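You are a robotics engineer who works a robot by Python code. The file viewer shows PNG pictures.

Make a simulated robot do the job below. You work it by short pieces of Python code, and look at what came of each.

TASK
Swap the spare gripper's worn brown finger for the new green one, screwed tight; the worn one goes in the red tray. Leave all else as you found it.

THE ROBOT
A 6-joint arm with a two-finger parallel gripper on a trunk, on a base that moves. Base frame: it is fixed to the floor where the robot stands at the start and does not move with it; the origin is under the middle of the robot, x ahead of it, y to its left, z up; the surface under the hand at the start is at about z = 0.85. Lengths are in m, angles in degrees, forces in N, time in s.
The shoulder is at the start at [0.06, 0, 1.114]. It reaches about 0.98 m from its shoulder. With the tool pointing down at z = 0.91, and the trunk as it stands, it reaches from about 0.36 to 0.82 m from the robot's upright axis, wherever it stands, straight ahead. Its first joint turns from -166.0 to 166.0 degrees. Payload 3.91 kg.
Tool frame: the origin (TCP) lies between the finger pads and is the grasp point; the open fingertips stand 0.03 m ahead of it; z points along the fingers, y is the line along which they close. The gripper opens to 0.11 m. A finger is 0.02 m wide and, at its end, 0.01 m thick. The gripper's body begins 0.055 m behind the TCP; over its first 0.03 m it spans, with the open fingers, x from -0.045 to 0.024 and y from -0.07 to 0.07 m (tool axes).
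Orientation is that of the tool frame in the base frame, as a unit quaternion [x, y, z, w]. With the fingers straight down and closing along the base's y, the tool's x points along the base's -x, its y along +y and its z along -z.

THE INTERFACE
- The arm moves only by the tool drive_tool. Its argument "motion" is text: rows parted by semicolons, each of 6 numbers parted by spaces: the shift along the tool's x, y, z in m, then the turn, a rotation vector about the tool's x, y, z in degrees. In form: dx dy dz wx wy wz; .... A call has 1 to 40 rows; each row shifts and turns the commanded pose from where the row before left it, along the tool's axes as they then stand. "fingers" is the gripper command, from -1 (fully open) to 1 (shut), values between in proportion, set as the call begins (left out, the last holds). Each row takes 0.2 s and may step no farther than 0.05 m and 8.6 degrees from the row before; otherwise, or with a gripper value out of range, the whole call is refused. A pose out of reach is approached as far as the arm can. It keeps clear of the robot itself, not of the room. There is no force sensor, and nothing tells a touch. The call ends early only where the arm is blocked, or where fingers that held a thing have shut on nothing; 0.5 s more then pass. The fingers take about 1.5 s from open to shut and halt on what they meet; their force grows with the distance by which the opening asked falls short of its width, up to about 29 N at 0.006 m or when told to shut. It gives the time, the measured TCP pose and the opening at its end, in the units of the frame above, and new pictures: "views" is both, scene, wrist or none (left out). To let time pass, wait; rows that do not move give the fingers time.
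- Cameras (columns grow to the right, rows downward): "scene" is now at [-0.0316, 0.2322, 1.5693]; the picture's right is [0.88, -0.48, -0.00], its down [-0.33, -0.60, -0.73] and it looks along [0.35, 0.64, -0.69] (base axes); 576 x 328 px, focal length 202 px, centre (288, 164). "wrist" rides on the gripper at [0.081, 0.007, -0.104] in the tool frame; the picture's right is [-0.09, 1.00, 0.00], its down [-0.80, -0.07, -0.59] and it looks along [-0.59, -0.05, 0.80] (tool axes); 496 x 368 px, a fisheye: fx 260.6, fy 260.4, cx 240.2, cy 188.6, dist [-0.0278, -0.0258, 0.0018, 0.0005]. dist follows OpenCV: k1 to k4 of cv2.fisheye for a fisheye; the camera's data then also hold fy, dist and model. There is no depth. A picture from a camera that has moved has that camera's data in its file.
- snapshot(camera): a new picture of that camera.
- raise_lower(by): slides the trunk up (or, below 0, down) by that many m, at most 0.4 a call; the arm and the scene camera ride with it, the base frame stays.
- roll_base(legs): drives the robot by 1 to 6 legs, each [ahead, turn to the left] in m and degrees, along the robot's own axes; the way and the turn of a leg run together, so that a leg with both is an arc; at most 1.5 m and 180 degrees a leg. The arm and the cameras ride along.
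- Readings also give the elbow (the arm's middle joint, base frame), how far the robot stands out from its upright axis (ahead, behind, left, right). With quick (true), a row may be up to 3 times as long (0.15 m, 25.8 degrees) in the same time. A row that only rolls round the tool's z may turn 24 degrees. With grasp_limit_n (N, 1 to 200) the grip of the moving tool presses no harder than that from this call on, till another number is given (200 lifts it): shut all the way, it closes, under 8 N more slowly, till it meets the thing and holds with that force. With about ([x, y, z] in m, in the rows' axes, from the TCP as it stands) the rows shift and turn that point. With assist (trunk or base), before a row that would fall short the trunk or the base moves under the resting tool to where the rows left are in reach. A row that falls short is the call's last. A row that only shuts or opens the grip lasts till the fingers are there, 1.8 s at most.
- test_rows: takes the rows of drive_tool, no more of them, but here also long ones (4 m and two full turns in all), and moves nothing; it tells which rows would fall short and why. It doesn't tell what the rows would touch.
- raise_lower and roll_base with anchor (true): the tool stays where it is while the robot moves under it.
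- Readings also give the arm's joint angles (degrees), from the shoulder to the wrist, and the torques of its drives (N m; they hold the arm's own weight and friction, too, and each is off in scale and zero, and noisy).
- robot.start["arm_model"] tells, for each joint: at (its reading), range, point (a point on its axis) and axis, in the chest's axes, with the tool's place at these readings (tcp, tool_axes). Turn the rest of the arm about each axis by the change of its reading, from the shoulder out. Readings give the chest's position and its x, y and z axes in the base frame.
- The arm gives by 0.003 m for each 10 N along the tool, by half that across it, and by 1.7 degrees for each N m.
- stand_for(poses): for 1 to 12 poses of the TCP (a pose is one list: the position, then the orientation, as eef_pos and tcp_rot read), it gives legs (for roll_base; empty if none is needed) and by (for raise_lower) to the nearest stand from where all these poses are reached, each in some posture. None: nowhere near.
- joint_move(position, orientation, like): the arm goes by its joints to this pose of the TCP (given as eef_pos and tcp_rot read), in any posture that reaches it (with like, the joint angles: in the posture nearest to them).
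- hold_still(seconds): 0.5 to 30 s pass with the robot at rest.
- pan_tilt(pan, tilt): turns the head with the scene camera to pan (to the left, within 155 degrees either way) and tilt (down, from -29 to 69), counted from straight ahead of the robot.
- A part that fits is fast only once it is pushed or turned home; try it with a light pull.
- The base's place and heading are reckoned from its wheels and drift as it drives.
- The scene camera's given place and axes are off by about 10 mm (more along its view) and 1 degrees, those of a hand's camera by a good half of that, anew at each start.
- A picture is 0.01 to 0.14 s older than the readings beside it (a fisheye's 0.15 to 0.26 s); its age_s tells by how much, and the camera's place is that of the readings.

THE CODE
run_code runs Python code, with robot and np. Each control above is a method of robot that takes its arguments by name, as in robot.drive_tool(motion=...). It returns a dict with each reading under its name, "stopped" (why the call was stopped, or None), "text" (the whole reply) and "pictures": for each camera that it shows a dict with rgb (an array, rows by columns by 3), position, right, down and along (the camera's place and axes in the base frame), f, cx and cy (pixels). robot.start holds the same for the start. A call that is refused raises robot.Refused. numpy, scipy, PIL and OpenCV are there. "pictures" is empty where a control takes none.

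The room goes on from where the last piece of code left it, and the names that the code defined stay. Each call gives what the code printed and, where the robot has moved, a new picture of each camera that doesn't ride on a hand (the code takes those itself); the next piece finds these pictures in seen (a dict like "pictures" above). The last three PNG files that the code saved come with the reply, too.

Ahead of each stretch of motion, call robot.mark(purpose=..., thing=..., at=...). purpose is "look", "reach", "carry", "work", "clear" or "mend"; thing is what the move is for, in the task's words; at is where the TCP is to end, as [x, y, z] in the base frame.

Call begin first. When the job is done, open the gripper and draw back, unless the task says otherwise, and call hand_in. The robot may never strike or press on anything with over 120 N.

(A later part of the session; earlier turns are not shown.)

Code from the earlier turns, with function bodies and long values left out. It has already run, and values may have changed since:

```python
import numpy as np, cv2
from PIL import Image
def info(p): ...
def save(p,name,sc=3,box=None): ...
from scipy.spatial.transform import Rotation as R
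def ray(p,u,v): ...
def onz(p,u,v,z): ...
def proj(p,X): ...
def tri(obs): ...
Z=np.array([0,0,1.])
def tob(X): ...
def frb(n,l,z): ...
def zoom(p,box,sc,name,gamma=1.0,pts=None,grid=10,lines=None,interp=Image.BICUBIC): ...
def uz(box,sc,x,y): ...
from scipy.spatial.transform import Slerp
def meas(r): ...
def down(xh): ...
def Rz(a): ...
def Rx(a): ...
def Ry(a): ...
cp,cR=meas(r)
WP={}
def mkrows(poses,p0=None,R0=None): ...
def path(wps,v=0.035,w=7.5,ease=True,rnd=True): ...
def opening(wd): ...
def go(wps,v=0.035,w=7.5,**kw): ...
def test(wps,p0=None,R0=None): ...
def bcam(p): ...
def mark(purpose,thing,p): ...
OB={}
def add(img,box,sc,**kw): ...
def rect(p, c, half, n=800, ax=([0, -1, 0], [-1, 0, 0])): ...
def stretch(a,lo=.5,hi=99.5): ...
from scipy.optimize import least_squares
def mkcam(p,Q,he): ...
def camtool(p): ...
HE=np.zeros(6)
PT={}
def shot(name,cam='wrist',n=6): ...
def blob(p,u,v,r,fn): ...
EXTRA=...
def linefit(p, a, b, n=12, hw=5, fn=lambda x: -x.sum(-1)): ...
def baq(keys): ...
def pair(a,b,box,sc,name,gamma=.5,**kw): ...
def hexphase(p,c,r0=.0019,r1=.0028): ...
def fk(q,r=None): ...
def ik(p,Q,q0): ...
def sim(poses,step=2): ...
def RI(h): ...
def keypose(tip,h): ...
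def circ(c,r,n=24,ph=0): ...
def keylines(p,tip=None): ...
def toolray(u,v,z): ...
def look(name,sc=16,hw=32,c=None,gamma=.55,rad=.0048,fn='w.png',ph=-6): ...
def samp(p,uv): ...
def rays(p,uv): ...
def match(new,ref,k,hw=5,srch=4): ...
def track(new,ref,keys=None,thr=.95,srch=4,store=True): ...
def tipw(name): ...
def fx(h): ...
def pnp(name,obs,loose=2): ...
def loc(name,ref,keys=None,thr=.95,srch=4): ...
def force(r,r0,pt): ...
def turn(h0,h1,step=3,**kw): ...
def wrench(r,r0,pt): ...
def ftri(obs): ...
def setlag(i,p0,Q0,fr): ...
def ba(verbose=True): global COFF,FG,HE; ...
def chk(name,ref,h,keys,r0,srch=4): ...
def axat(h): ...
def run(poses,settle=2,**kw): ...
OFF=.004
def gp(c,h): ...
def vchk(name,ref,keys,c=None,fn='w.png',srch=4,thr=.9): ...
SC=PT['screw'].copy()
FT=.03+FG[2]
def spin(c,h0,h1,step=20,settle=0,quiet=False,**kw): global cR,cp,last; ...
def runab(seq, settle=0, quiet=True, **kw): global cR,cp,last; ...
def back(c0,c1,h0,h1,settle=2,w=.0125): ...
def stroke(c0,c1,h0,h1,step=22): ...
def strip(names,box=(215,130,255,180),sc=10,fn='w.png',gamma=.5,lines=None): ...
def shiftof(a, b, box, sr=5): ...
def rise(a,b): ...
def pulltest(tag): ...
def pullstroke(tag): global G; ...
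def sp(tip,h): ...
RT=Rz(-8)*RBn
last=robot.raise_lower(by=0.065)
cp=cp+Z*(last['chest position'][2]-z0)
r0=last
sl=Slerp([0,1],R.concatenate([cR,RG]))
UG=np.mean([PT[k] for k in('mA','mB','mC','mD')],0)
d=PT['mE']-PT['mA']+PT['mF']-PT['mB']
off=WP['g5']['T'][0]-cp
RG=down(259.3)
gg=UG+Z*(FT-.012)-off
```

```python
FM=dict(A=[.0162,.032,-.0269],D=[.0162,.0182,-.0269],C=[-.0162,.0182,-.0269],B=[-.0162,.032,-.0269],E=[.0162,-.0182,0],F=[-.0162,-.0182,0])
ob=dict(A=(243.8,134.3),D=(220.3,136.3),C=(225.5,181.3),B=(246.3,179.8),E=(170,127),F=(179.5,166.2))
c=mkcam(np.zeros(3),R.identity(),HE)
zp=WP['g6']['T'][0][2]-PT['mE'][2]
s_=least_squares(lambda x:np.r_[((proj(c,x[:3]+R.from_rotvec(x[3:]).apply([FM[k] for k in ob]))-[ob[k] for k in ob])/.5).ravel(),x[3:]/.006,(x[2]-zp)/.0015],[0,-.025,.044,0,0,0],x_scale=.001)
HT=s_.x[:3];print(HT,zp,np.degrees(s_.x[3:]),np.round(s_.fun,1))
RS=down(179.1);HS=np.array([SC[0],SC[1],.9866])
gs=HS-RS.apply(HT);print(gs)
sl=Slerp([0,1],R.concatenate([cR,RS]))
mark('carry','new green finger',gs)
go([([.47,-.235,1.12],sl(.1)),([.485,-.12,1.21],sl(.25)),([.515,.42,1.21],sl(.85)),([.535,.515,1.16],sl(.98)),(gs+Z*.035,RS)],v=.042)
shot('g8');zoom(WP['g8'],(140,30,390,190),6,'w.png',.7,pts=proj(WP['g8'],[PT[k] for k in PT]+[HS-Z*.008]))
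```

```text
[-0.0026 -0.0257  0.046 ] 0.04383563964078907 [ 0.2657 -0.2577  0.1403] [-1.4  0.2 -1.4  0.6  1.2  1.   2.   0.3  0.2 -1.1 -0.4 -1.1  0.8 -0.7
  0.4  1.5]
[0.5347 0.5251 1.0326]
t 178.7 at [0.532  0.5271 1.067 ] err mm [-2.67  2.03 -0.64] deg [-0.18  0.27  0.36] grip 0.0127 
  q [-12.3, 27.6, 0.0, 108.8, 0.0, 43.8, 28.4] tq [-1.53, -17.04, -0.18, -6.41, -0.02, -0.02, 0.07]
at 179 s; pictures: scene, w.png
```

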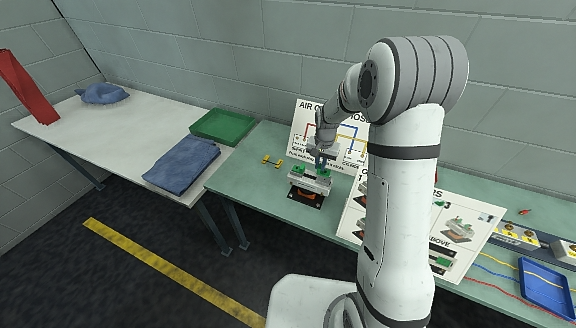

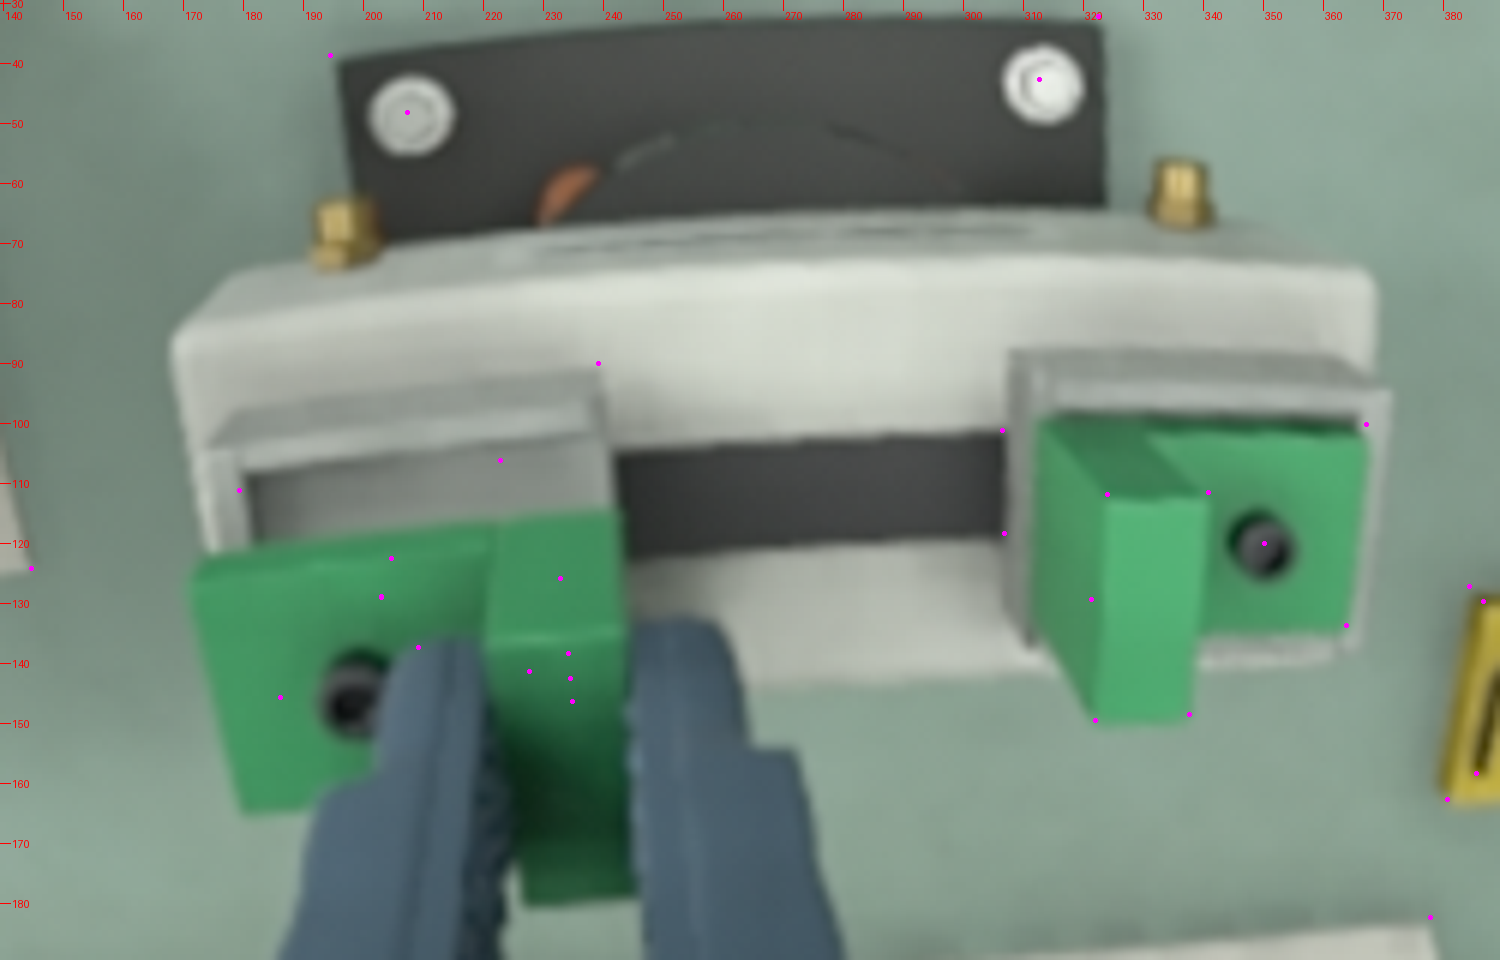

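```python
add('g8',(140,30),6,plF=(335,60),plL=(1103,21),boltR=(411,115),boltL=(1043,84),gtFI=(1110,499),gtFO=(1209,497),gtBI=(1094,726),gtBO=(1190,721),gfFO=(1369,437),gfBO=(1348,634),screwg=(1268,552),slotF=(1005,431),slotB=(1003,538),cFI=(598,368),pk=(243,475))
add('g1',(160,45),12,pk=(234,447),cFI=(955,183),th=(539,579))
for k,uv in dict(gtFI=(811,228),gtBI=(802,311),gtBO=(840,309),screwg=(873,237),boltR=(509,23),boltL=(785,13),p1b=(351,211),p2r=(345,394),pin=(293,280)).items(): OB[k]['g1']=(uv[0]/2.5-.5,uv[1]/2.5-.5)
WP['g8']['loose']=4;WP['g1']['loose']=4
baq(['g1','g8','pk','screw','screwg','gfFO','gfBO','bfFO','bfBO','cFI'])
SC=PT['screw'].copy()
for z in(.976,.978,.98): print(onz(WP['g1'],*OB['th']['g1'],z))
print('pocket',[onz(WP['g1'],*uz((160,45),12,*x),PT['pk'][2]) for x in((234,447),(330,825),(970,752),(930,350))])
P,Q=WP['g8']['T'];print((P+Q.apply(HT)-HS)*1e3,(Q*RS.inv()).as_rotvec(degrees=True))
```

```text
he [ -3.7817   1.599  -15.3678] [-0.8065 -0.1729  0.281 ] sd [0.2243 0.235  0.4194] [0.0573 0.0566 0.0728] cost 164.85798828180504 909 fg [-0.2055  0.8681 -0.7297] [0.158  0.1604 0.5649]
g1 lag 0.15 -cmd [-1.57 -0.06  0.14] [-0.02  0.23  0.18] -cam [-1.98  0.09 -0.32] [-0.    0.02  0.  ] -eef [0.27 0.1  0.09]
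g8 lag 0.15 -cmd [-1.27  0.75 -0.06] [-0.14  0.22  0.35] -cam [-0.25  0.01 -0.55] [-0.05  0.01  0.01] -eef [ 1.4  -1.27  0.57]
screw [0.5369 0.4993 0.9923] [0.2 0.2 0.4] {'a0': (-0.2, 0.1), 'a1': (-0.0, -0.0), 'a2': (0.1, -0.0), 'b0': (0.1, -0.1), 'b9': (0.1, -0.2), 'b1': (-0.1, 0.1)}
screwg [0.539  0.6233 0.9926] [0.4 0.5 0.8] {'a0': (0.0, 0.3), 'a1': (0.0, 0.2), 'c2': (-0.1, -0.2), 'g8': (-0.4, -0.2), 'g1': (0.4, -0.1)}
gfFO [0.5229 0.6418 0.9865] [0.4 0.4 0.5] {'a0': (0.2, 0.2), 'a1': (0.5, 0.7), 'a3': (-0.3, -0.5), 'g8': (-0.0, -0.6)}
gfBO [0.5555 0.6416 0.9866] [0.4 0.4 0.5] {'a0': (-0.1, 0.4), 'a1': (-0.3, 0.3), 'a3': (0.3, 0.0), 'g8': (-0.1, -0.2)}
bfFO [0.5207 0.4815 0.9866] [0.3 0.3 0.5] {'a0': (-0.4, 0.1), 'a1': (-1.7, 0.5), 'a2': (0.4, 0.2), 'c2': (0.1, -0.0), 'c3': (0.2, 0.1)}
bfBO [0.5528 0.4809 0.9869] [0.3 0.3 0.5] {'a0': (-0.3, 0.0), 'a1': (-0.1, -0.1), 'a2': (-0.4, 0.2), 'b0': (0.1, 0.0), 'b10': (-0.3, -0.3), 'b9': (-0.8, 0.5), 'c2': (0.7, -0.3), 'c3': (-0.1, 0.3)}
cFI [0.516  0.5314 0.9614] [0.3 0.3 0.7] {'b10': (0.2, -0.4), 'b9': (0.1, -0.3), 'b0': (-0.5, 0.5), 'g8': (0.4, 0.0), 'g1': (-0.5, -0.1)}
pk [0.5183 0.482  0.9856] [1.6 1.1 4. ] {'g8': (-0.1, 0.0), 'g1': (0.1, -0.0)}
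[0.5379 0.4988 0.976 ]
[0.5368 0.4992 0.978 ]
[0.5357 0.4995 0.98  ]
pocket [array([0.5183, 0.4819, 0.9856]), array([0.5509, 0.4815, 0.9856]), array([0.5514, 0.5285, 0.9856]), array([0.5183, 0.5292, 0.9856])]
[-1.2861  0.649  34.9926] [-0.145   0.2204  0.3546]
at 179 s; pictures: none, as the robot has not moved
```

```python
RS2=R.from_rotvec(np.radians([.1,-.15,-.25]))*RS
gs2=HS+[.0012,-.0006,0]-RS2.apply(HT)
run([(gs2+[0,.0006,z],RS2) for z in(.028,.018,.012,.0095)]);r0=last
KG=['plF','plL','boltR','boltL','gtFI','gtFO','gtBI','gtBO','gfBO','slotF','slotB','screwg']
def gchk(n):
    shot(n);loc(n,'g8',KG,thr=.95);P,Q=WP[n]['T'];print('hole-seat',(P+Q.apply(HT)-HS)*1e3,(Q*RS.inv()).as_rotvec(degrees=True),'F',wrench(last,r0,HS)[0])
gchk('g9')
strip(['g9'],(155,90,275,190),10,gamma=.7)
```

```text
t 180.0 at [0.5333 0.5251 1.0421] err mm [-2.61  0.1  -0.08] deg [-0.03 -0.1   0.13] grip 0.0127 
  q [-12.2, 30.0, 0.0, 109.8, -0.1, 40.0, 28.8] tq [-1.52, -18.04, -0.31, -6.23, -0.02, 0.07, 0.08]
plF [-0.2  0.3] 0.996 | plL [0.4 0.3] 0.998 | boltR [-0.7  4.8] 0.68 | boltL [0.3 0.2] 0.953 | gtFI [0.1 0.4] 0.993 | gtFO [-0.9  0.5] 0.806 | gtBI [-0.3  1.1] 0.996 | gtBO [-0.2  1.1] 0.994 | gfBO [0.2 0.9] 0.983 | slotF [-0.2 -0.1] 0.99 | slotB [-0.2  0.5] 0.992 | screwg [0.4 0.8] 0.971 | 
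pnp -cmd [-1.36  0.3  -0.31] [-0.02 -0.12  0.08] rms px 0.15 10
hole-seat [-0.0239  0.2825  9.2044] [ 0.0758 -0.2696 -0.1709] F [0. 0. 0. 0.]
at 180 s; pictures: scene, w.png
```

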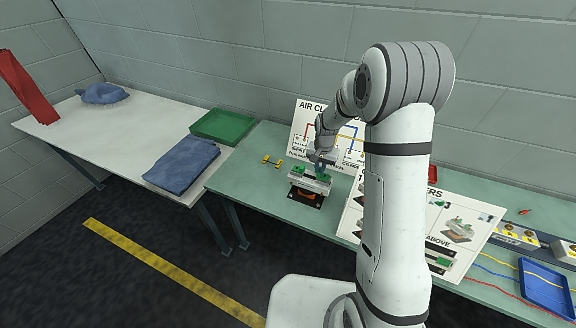

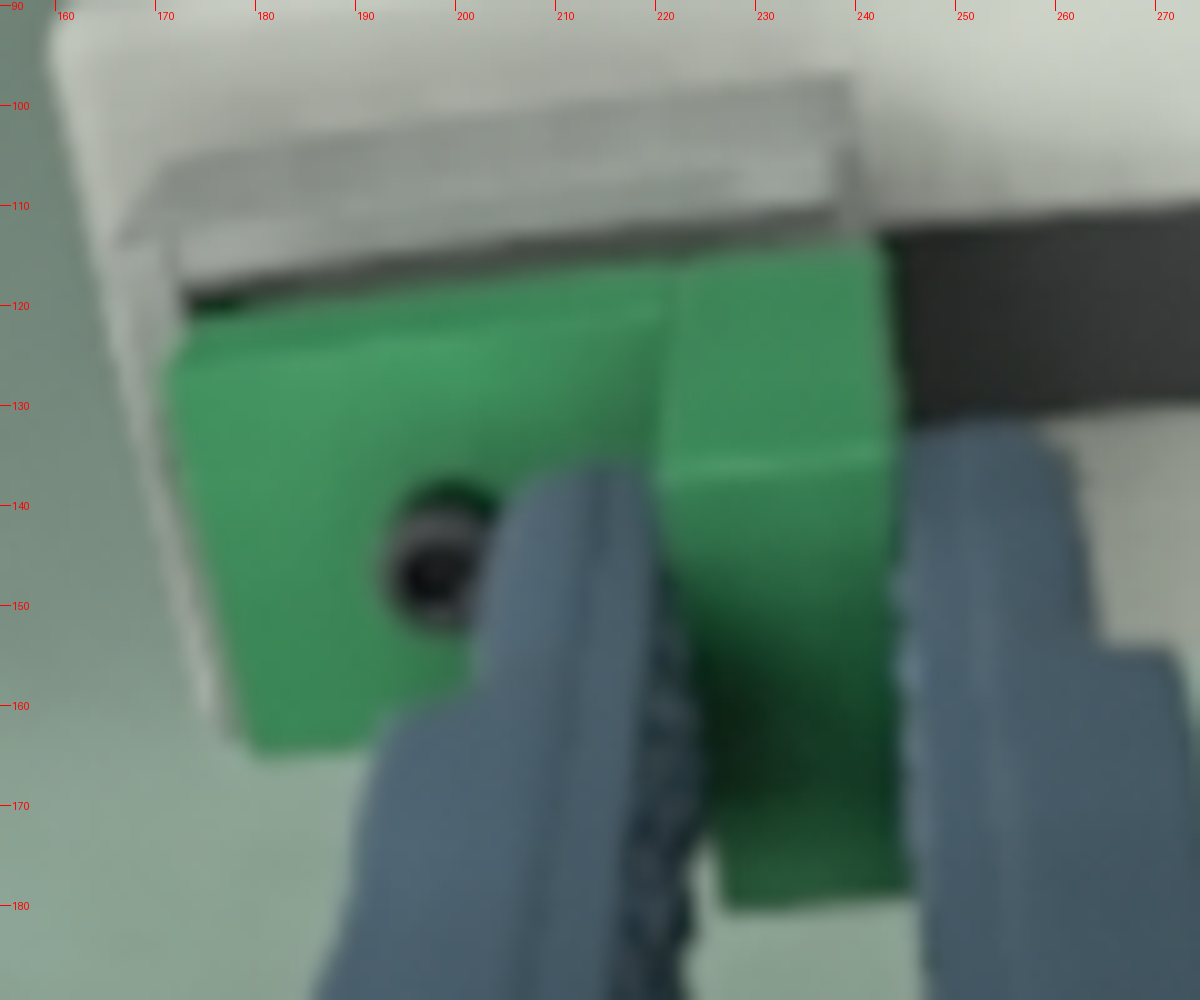

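```python
run([(gs2+[0,y,z],RS2) for y,z in((.0009,.0075),(.0009,.005),(.0006,.003),(.0004,.0012),(.0003,-.0003))])
gchk('g10')
strip(['g9','g10'],(155,90,275,190),7,gamma=.7)
```

```text
t 181.5 at [0.5333 0.5252 1.0322] err mm [-2.57  0.49 -0.18] deg [ 0.06 -0.23  0.13] grip 0.0127 
  q [-12.2, 30.9, 0.0, 110.2, -0.2, 38.5, 28.9] tq [-2.0, -17.63, -0.29, -5.06, 0.02, 0.36, 0.1]
plF [-0.3  0.6] 0.998 | plL [0.  0.4] 0.999 | boltR [-0.1 -0. ] 0.82 | boltL [-0.   0.2] 0.928 | gtFI [-0.3  0.2] 0.99 | gtFO [-1.1  0.6] 0.758 | gtBI [-1.   0.6] 0.99 | gtBO [-0.8  0.4] 0.995 | gfBO [-0.7  0.8] 0.967 | slotF [-0.5 -0.5] 0.994 | slotB [-0.8  0.3] 0.994 | screwg [-0.3  0.6] 0.973 | 
pnp -cmd [-1.16  0.4  -0.05] [-0.02 -0.19  0.08] rms px 0.17 9
hole-seat [ 0.2355  0.0887 -0.3333] [ 0.0838 -0.3448 -0.1728] F [ 1.6546  0.0749  0.5196 -0.0559]
at 182 s; pictures: scene, w.png
```

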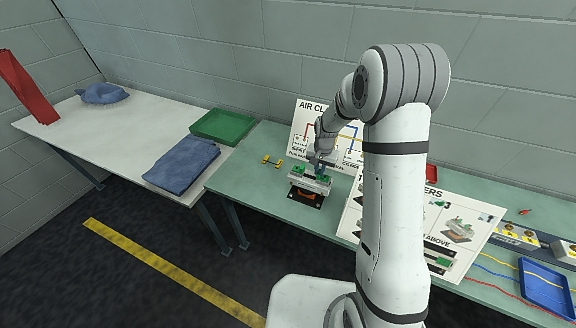

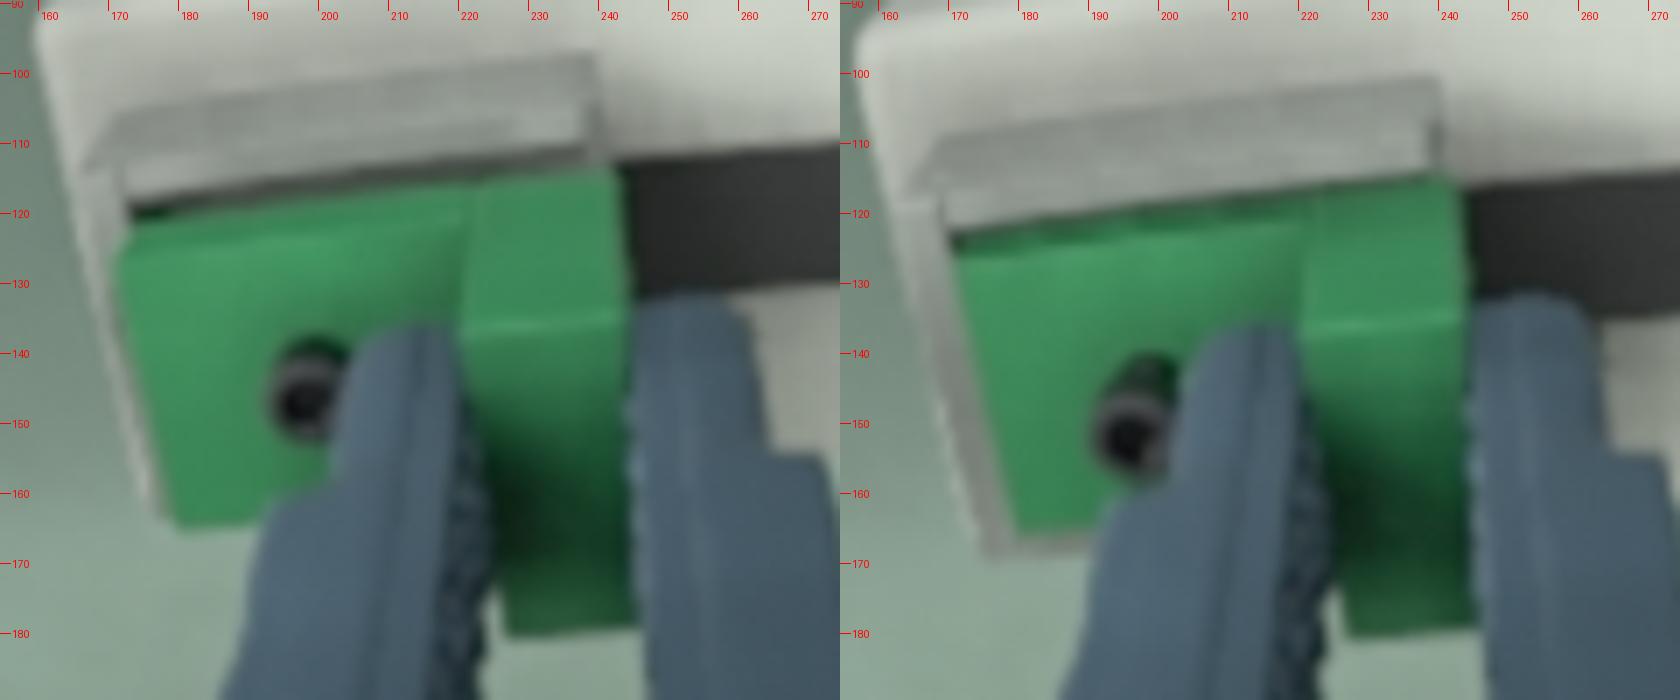

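```python
run([(gs2+[0,.0002,-.0015],RS2)],settle=1);print(wrench(last,r0,HS)[0])
mark('clear','new green finger',gs2+Z*.025)
run([(cp,cR)],settle=0,fingers=opening(.02))
run([(gs2+Z*z,RS2) for z in(.004,.014,.024)],settle=0)
CO=np.array([.0013,-.0003,0])
G=SC+CO+Z*(.006-.004)
mark('reach','screw',gp(G,270)[0])
test([gp(G+[0,.012,.04],200),gp(G+[0,0,.03],240),gp(G+[0,0,.012],270)])
go([gp(G+[0,.010,.040],200),gp(G+[0,-.002,.030],240),gp(G+[0,0,.012],270)],w=8.4,fingers=opening(.016))
shot('h0');zoom(WP['h0'],(150,60,320,215),7,'w.png',.6,pts=proj(WP['h0'],[PT[k] for k in PT]),lines=[proj(WP['h0'],circ(SC+Z*.006,.0047))])
```

```text
t 182.0 at [0.5333 0.5252 1.0318] err mm [-2.57  0.59  0.62] deg [ 0.06 -0.23  0.13] grip 0.0127 
  q [-12.2, 30.9, 0.0, 110.2, -0.2, 38.5, 28.9] tq [-2.08, -15.91, -0.4, -4.42, 0.0, 0.62, 0.13]
[ 2.2076  0.4084  3.3036 -0.0701]
t 182.6 at [0.5323 0.5254 1.031 ] err mm [-3.58  0.77 -0.18] deg [-0.08 -0.32  0.13] grip 0.0198 
  q [-12.2, 31.0, 0.0, 110.4, -0.3, 38.2, 29.0] tq [-1.59, -17.39, -0.43, -6.4, 0.06, 0.12, 0.03]
t 183.6 at [0.533  0.5239 1.0563] err mm [-2.87 -0.49 -0.38] deg [ 0.06 -0.23  0.13] grip 0.0198 
  q [-12.2, 28.4, 0.0, 109.6, -0.2, 41.6, 28.9] tq [-1.7, -16.7, -0.31, -6.88, -0.02, 0.08, 0.09]
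every row is in reach
t 186.7 at [0.5366 0.4952 1.0352] err mm [-1.68  0.18 -0.22] deg [ 0.03  0.16 -0.03] grip 0.0161 
  q [-8.9, 29.6, 0.0, 111.9, 0.2, 38.6, -65.7] tq [-1.75, -17.52, -0.22, -5.88, -0.04, -0.01, 0.14]
at 187 s; pictures: scene, w.png
```

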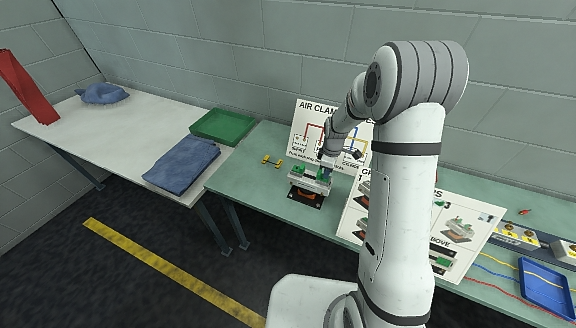

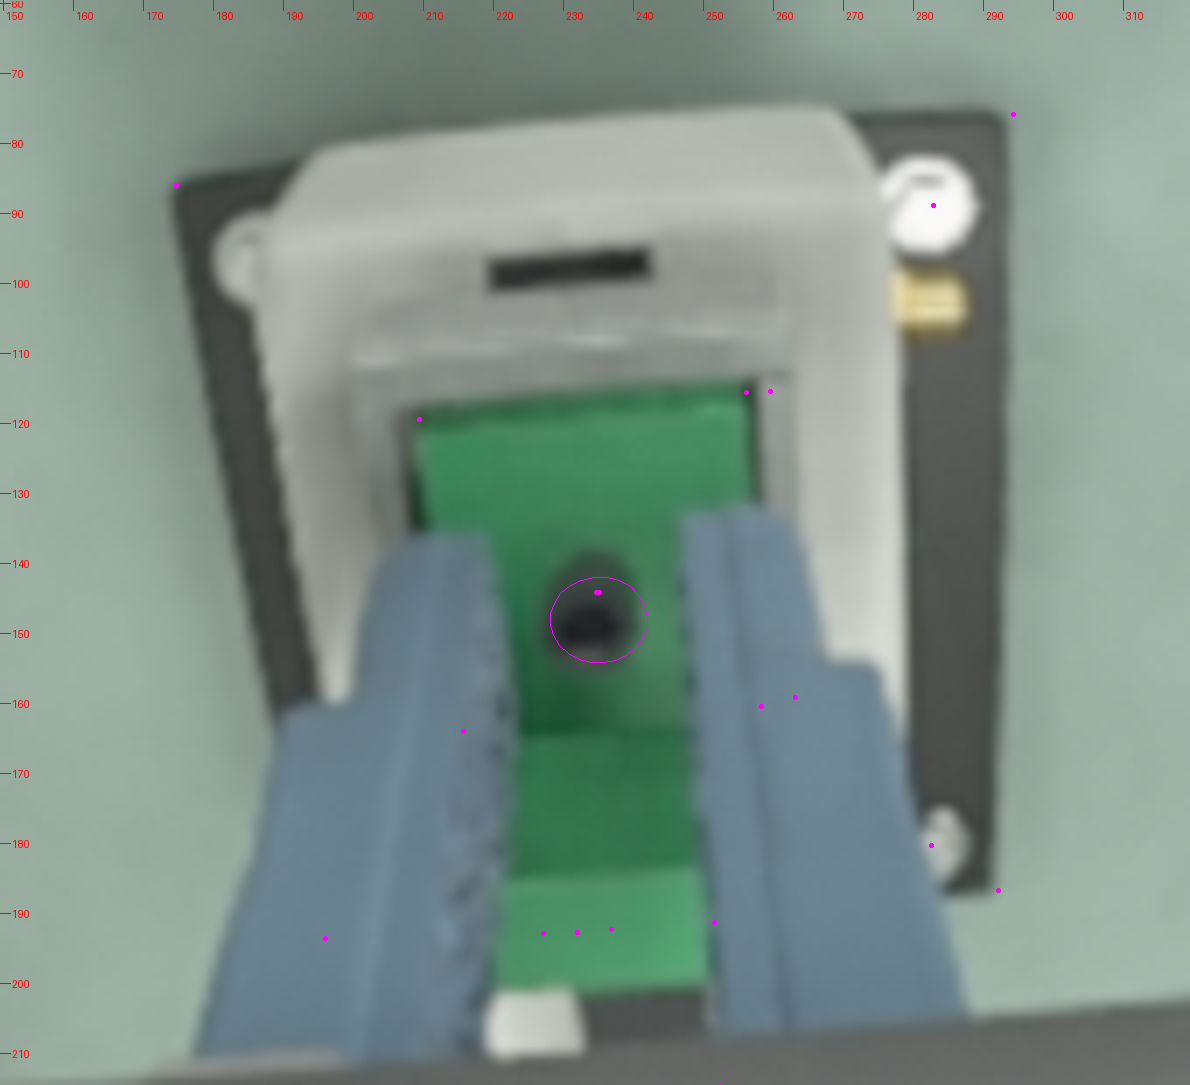

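```python
loc('h0','c3',['plF','plBR','plL'],thr=.9)
X,e=tri([(WP['g10'],196,152.3),(WP['h0'],234.1,149)]);print((X-SC)*1e3,e)
P,Q=WP['h0']['T'];print((P+Q.apply([-OFF,0,FT])-SC)*1e3)
for n,uv in (('d6',(234,158.2)),('d8',(234.5,158)),('d9',(233.2,159))):
    print(n,[(np.round((onz(WP[n],*uv,SC[2]+z)-SC)*1e3,1)) for z in(.003,.005)])
```

```text
plF [-0.2  0.1] 0.998 | plBR [-1.1  0.7] 0.999 | plL [-0.7  1. ] 0.998 | 
pnp -cmd [-1.96 -0.47 -0.51] [ 0.05  0.21 -0.07] rms px 0.11 3
[ 0.019  -0.5012  6.4512] [array([0., 0.]), array([ 0., -0.])]
[-0.7647 -0.7477 13.4892]
d6 [array([ 1.7, -0. ,  3. ]), array([0.6, 0.2, 5. ])]
d8 [array([ 1.6, -0.1,  3. ]), array([0.5, 0.1, 5. ])]
d9 [array([ 2.6, -1.4,  3. ]), array([ 1.5, -1.1,  5. ])]
at 187 s; pictures: none, as the robot has not moved
```

```python
CO=np.array([.0019,.0002,.0003])
G=SC+CO+Z*.0018
mark('reach','screw',gp(G,270)[0])
run([gp(G+[0,-.0003,z],270) for z in(.008,.003,0)],fingers=opening(.0125));r0=last
shot('h1')
mark('work','screw',gp(G-Z*.002,176)[0])
runab([(G+[0,-.0003,0],270)],fingers=1,settle=1,quiet=False)
shot('h2')
runab([(G-Z*z,h) for z,h in((.0005,265),(.001,257),(.0014,249),(.0014,231),(.0014,212),(.0014,194),(.0017,186),(.0018,178))],settle=2,quiet=False)
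shot('h3');strip(['h1','h2','h3'],(195,110,275,190),7)
print('scene vs d0',shiftof('d0','h3',(188,105,215,127)))
```

```text
t 187.8 at [0.5377 0.4939 1.0234] err mm [-1.19 -1.32 -0.12] deg [ 0.03  0.16 -0.13] grip 0.0129 
  q [-8.9, 31.0, 0.0, 111.9, 0.2, 37.3, -65.7] tq [-1.66, -17.86, -0.25, -5.68, -0.01, 0.06, 0.08]
t 188.8 err mm [-1.4 -1.2 -0.2] deg [ 0.06  0.32 -0.13] grip 0.0089 tq7 0.11 F [-1.7  -0.12  0.77  0.02]
t 191.0 err mm [-2.   0.1  1.1] deg [0.02 0.11 0.06] grip 0.0089 tq7 0.11 F [-0.55 -0.73  3.82 -0.  ]
scene vs d0 (array([ 1.1146, -3.0189]), np.float64(0.9606211835852526))
at 191 s; pictures: scene, w.png
```

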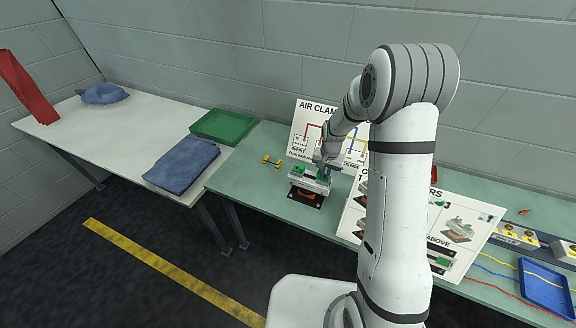

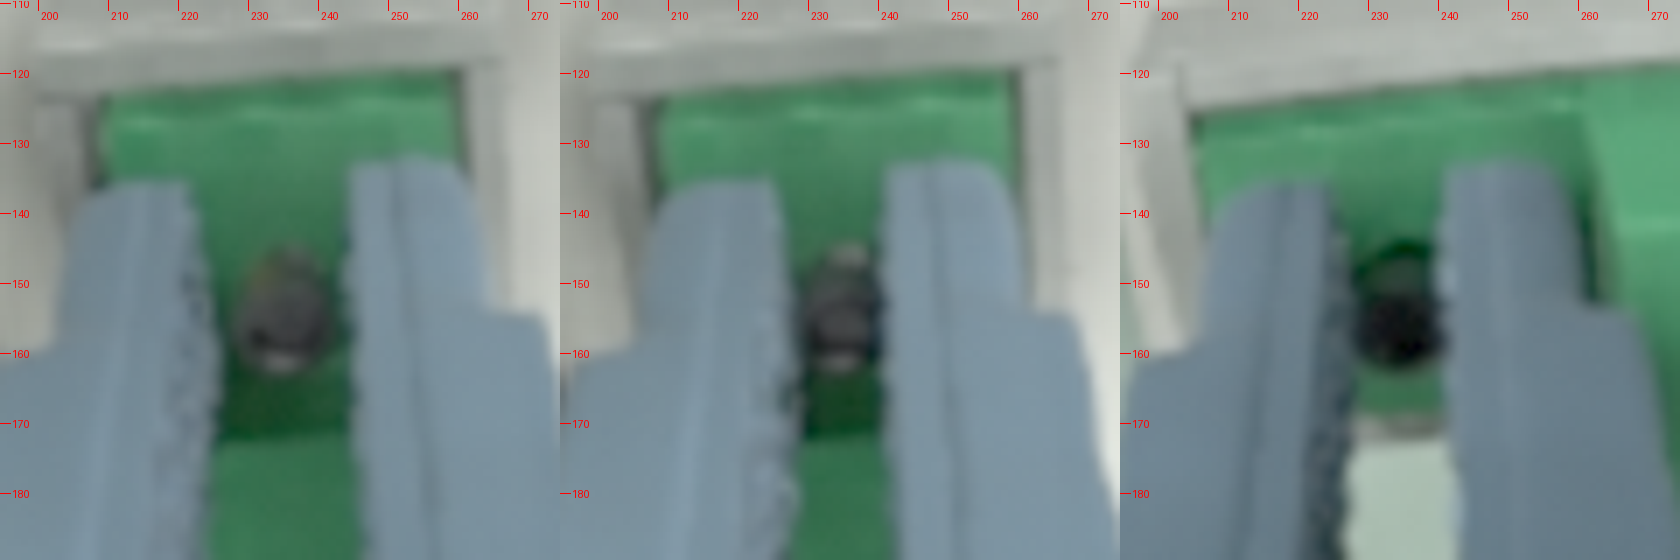

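```python
G=G-Z*.0006
def instroke(press=.001,pull=False):
    global G
    c=cp+cR.apply([-OFF,0,FT]);h=np.degrees(np.arctan2(*cR.apply([1,0,0])[[1,0]]))%360
    back(c,G,h,363,settle=0)
    runab([(G,363)],fingers=1)
    runab([(G-Z*press,x) for x in np.linspace(355,185,9)]+[(G-Z*max(press,.0004),177)],settle=2 if pull else 0,quiet=False)
    G=G-Z*.00042
mark('work','screw',gp(G-Z*.001,177)[0])
instroke(.0013);instroke(.0013,True);shot('h4')
runab([(G+Z*.001,177),(G+Z*.002,177)],settle=2,quiet=False);shot('h5')
print('pull: scene shift',shiftof('h4','h5',(188,105,215,127)),'since h3',shiftof('h3','h4',(188,105,215,127)),shiftof('h3','h4',(229,150,240,166),3))
strip(['h3','h4','h5'],(195,110,275,190),7)
```

```text
t 197.2 err mm [-3.3 -0.5  0.4] deg [-0.2   0.16 -0.11] grip 0.0088 tq7 0.05 F [-0.57 -0.19  2.16 -0.06]
t 203.4 err mm [-3.4 -0.4  1. ] deg [-0.22  0.05 -0.11] grip 0.009 tq7 0.14 F [-0.5  -0.62  4.19  0.03]
t 204.3 err mm [-3.4 -0.5 -1.9] deg [-0.2   0.16  0.01] grip 0.009 tq7 0.04 F [-0.91 -0.94 -3.42 -0.03]
pull: scene shift (array([-0.2313,  0.2951]), np.float64(0.9952942613406349)) since h3 (array([-0.0537,  0.6768]), np.float64(0.9890422796417764)) (array([0.0987, 0.0429]), np.float64(0.9671087847908372))
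at 204 s; pictures: scene, w.png
```

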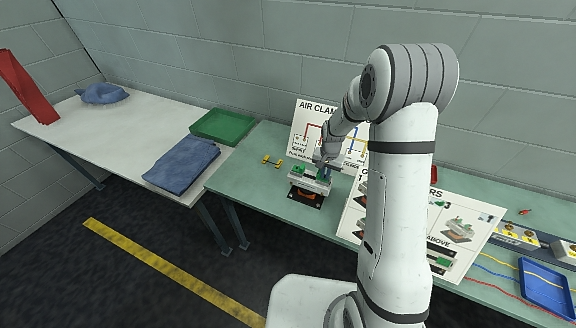

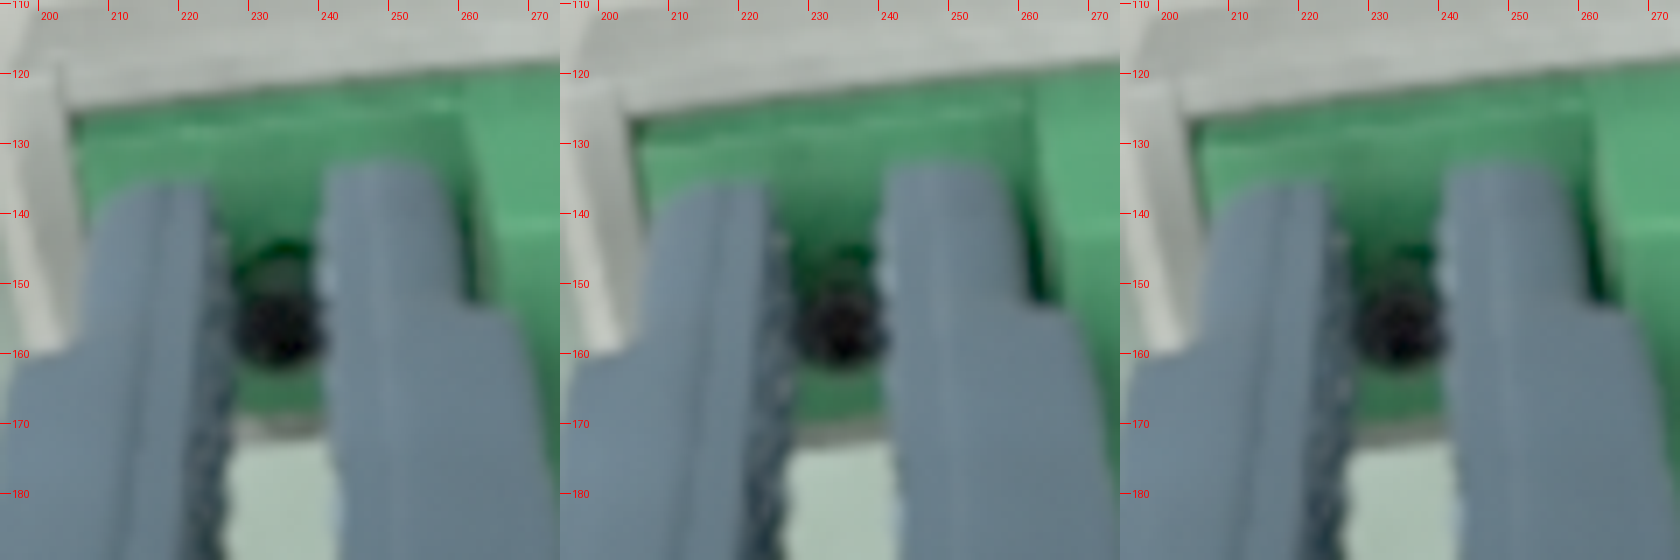

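```python
GMIN=SC[2]+CO[2]-.0030
mark('work','screw',gp([G[0],G[1],GMIN],177)[0])
for i in range(6):
    G[2]=max(G[2],GMIN)
    instroke(.0003,pull=(i==5))
    if abs(last['joint torques'][6]-.09)>.13: break
print(i,G)
shot('h6');print('since h3',shiftof('h3','h6',(188,105,215,127)),shiftof('h3','h6',(229,150,240,166),4),'vs d0',shiftof('d0','h6',(188,105,215,127)))
strip(['d0','h4','h6'],(195,110,275,190),7)
```

```text
t 210.6 err mm [-1.6  0.   0. ] deg [ 0.11 -0.02 -0.33] grip 0.0089 tq7 0.05 F [ 3.21 -1.02  1.92 -0.05]
t 216.8 err mm [-1.4  0.4 -0.2] deg [-0.05 -0.22 -0.22] grip 0.0084 tq7 0.04 F [ 0.7  -1.41  2.39  0.02]
t 223.1 err mm [-0.2 -0.7 -1.1] deg [-0.36 -0.04  0.01] grip 0.0082 tq7 -0.03 F [ 0.74 -2.61 -0.58 -0.04]
t 229.0 err mm [-2.3  0.2 -0. ] deg [-0.19 -0.31 -0.33] grip 0.0085 tq7 0.01 F [ 0.8  -2.43  2.55 -0.03]
t 234.9 err mm [-2.1 -0.4 -0.5] deg [-0.07 -0.34 -0.22] grip 0.0084 tq7 0.13 F [ 2.41 -1.32 -0.48 -0.01]
t 241.2 err mm [-1.4  0.8  0.2] deg [-0.21 -0.42 -0.33] grip 0.0089 tq7 0.14 F [ 3.13 -1.37  1.62  0.01]
5 [0.5388 0.4995 0.9904]
since h3 (array([-0.8812,  1.682 ]), np.float64(0.976989992492172)) (array([-0.3325, -0.9569]), np.float64(0.9540041115742921)) vs d0 (array([ 0.2318, -1.3222]), np.float64(0.9731424063835524))
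at 241 s; pictures: scene, w.png
```

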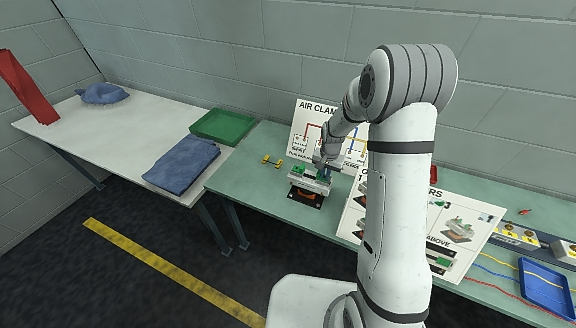

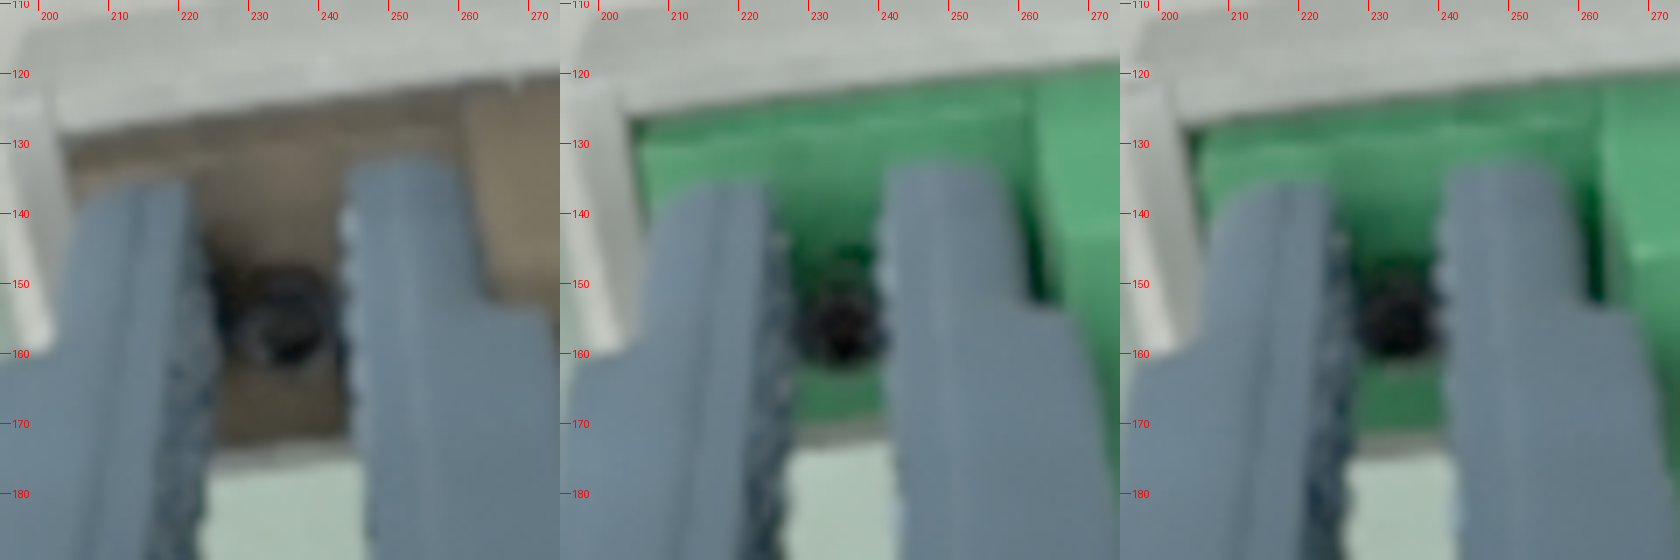

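```python
G[2]=GMIN;G+=[.0002,-.0002,0]
mark('work','screw',gp(G,177)[0])
for i in range(2):
    G[2]=GMIN
    instroke(.0002,pull=True);shot('h%d'%(7+i));print(shiftof('h6','h%d'%(7+i),(188,105,215,127)),shiftof('h6','h%d'%(7+i),(229,150,240,166),4))
    if abs(last['joint torques'][6]-.09)>.11: break
strip(['h6','h7','h%d'%(7+i)],(195,110,275,190),7)
```

```text
t 247.6 err mm [-1.4  0.4  0.6] deg [-0.16 -0.2  -0.22] grip 0.0087 tq7 0.04 F [ 0.64 -2.12  2.14 -0.02]
(array([-0.3395,  0.5652]), np.float64(0.9761138453394416)) (array([ 0.0177, -0.0466]), np.float64(0.9751094370640537))
t 253.7 err mm [-2.2  1.1  0.3] deg [ 0.19  0.31 -0.22] grip 0.0088 tq7 0.18 F [-1.78  1.5   2.43  0.05]
(array([-0.2263,  2.2111]), np.float64(0.9506887458134496)) (array([0.5282, 1.2621]), np.float64(0.9489050912298026))
at 254 s; pictures: scene, w.png
```

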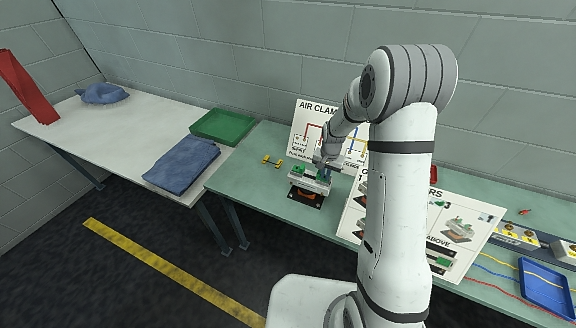

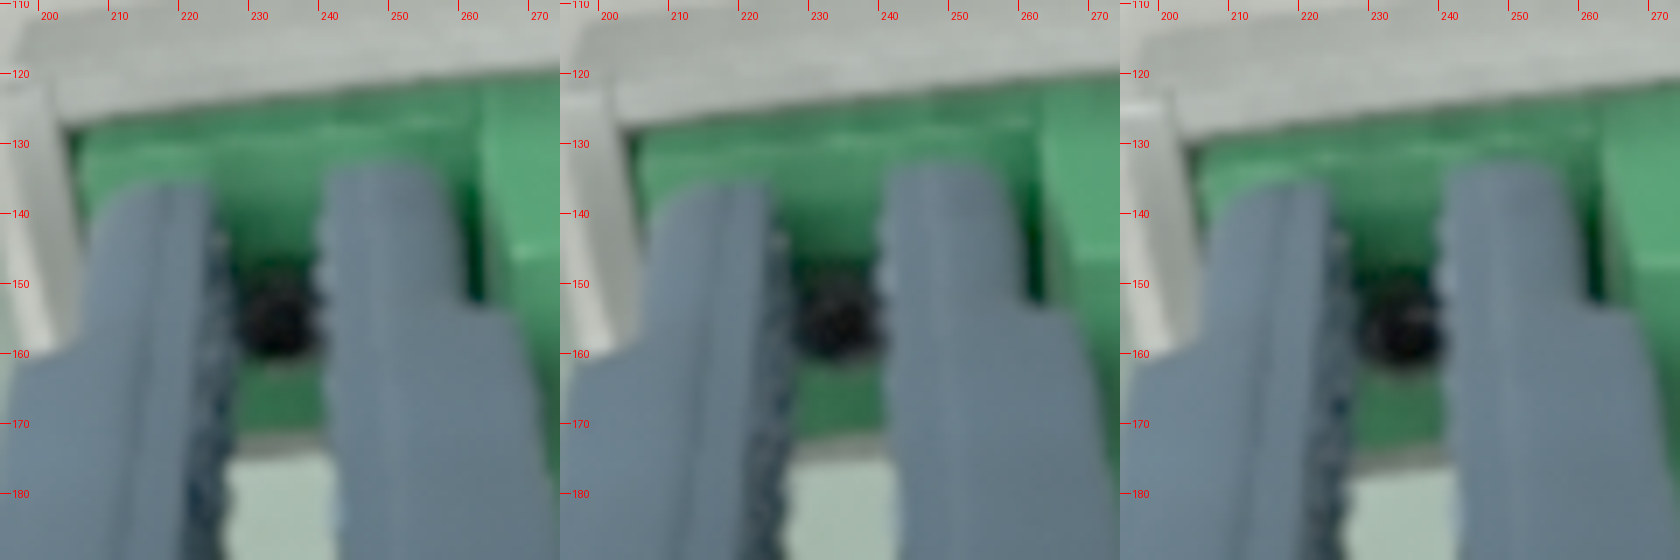

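```python
G[2]=GMIN-.0003;G+=[-.0002,0,0]
c=cp+cR.apply([-OFF,0,FT])
back(c,G,177,363,settle=0)
runab([(G,363)],fingers=1,quiet=False)
runab([(G,x) for x in np.linspace(355,270,5)],quiet=False)
runab([(G,x) for x in np.linspace(252,177,5)],settle=2,quiet=False)
shot('h9');print(shiftof('h6','h9',(188,105,215,127)),shiftof('h6','h9',(229,150,240,166),4))
strip(['h7','h8','h9'],(195,110,275,190),7)
```

```text
t 257.6 err mm [-2.6  1.5 -1.4] deg [-0.19  0.26 -0.15] grip 0.0089 tq7 0.1 F [-0.57  0.12 -0.    0.  ]
t 259.0 err mm [-1.8 -0.4 -1. ] deg [0.25 0.03 0.13] grip 0.0089 tq7 0.2 F [ 0.95 -0.03  1.98  0.06]
t 260.5 err mm [-3.   0.8 -0.4] deg [-0.2   0.16 -0.11] grip 0.009 tq7 0.13 F [0.46 0.6  1.36 0.01]
(array([-0.1348,  1.5801]), np.float64(0.9656888642188168)) (array([0.4248, 1.3423]), np.float64(0.9571418892486442))
at 261 s; pictures: scene, w.png
```

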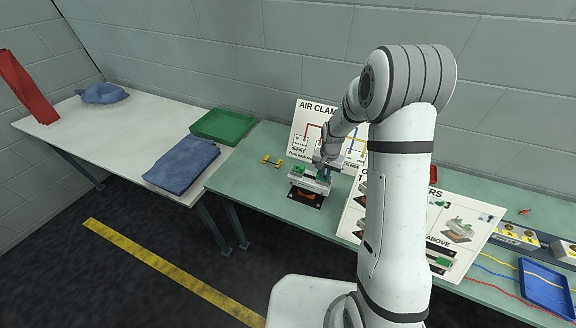

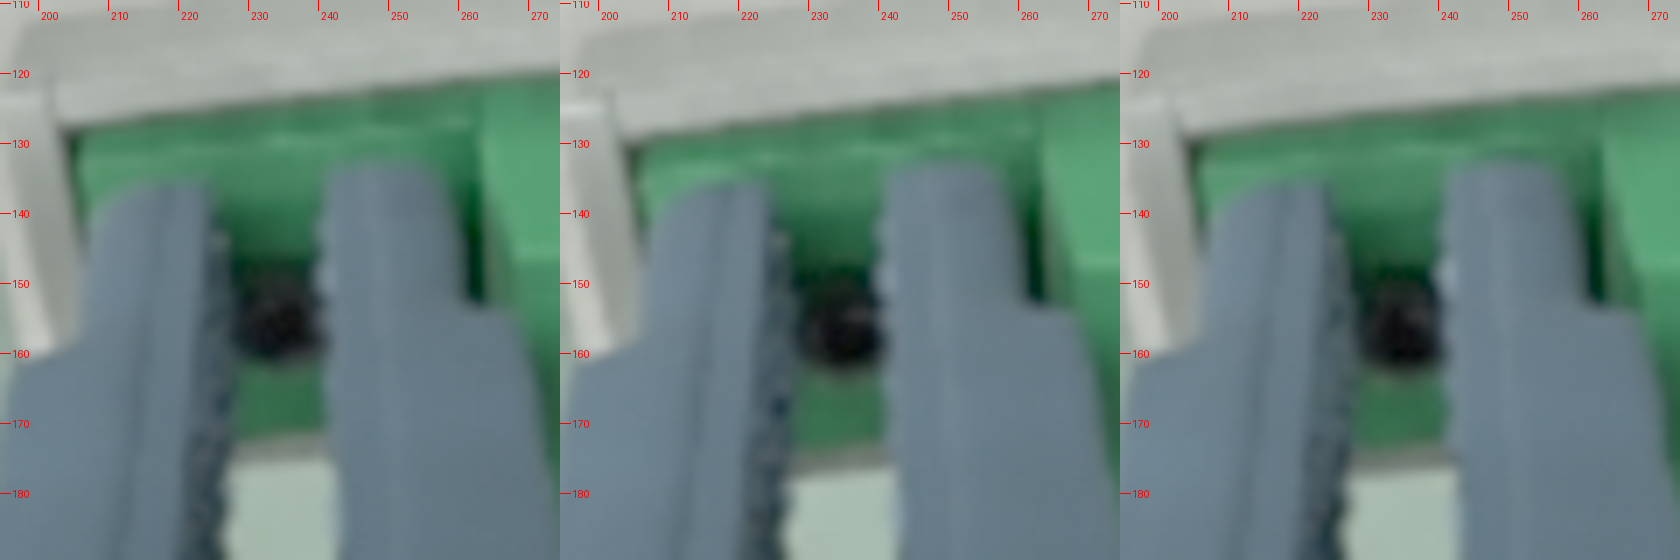

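```python
mark('clear','screw',cp+Z*.035)
runab([(G,177)],fingers=opening(.0125))
runab([(G+[0,-.0008,.003],181),(G+[0,-.002,.010],189),(G+[0,-.003,.022],197),(G+[0,0,.036],205)])
p=np.array([.540,.563,1.012])
mark('look','screw',p)
go([([.537,.525,1.062],down(235)),([.540,.558,1.055],down(262)),(p,down(270))],v=.025,w=8.3)
shot('i0');loc('i0','a2',['plF','plL','plBR','plBL','slotF','slotB'],thr=.93)
save(WP['i0'],'w.png',2)
Image.fromarray(np.hstack([stretch(rect(WP[i],SC,.008,600)[...,0]) for i in('a2','i0')])).save('w2.png')
print(hexphase(WP['i0'],SC))
```

```text
t 265.0 at [0.5374 0.5635 1.0109] err mm [-2.56  0.55 -1.1 ] deg [0.03 0.16 0.13] grip 0.0129 
  q [-15.7, 35.3, 0.0, 106.0, 0.1, 38.8, -59.1] tq [-1.54, -18.51, -0.32, -6.18, 0.05, 0.09, 0.05]
plF [-0.7  0.1] 0.978 | plL [0.3 0.6] 0.997 | plBR [-0.5  1.1] 0.994 | plBL [0.2 0.9] 0.983 | slotF [-5.2  2.2] 0.835 | slotB [-0.   1.3] 0.932 | 
pnp -cmd [-1.65 -0.41 -0.36] [0.08 0.04 0.04] rms px 0.15 5
[[  1.9    0.39 -12.6 ]
 [  2.08   0.55 -12.8 ]
 [  2.26   0.68 -13.5 ]
 [  2.44   0.73 -14.1 ]
 [  2.62   0.74 -13.7 ]
 [  2.8    0.65 -13.3 ]]
at 265 s; pictures: scene, w.png, w2.png
```

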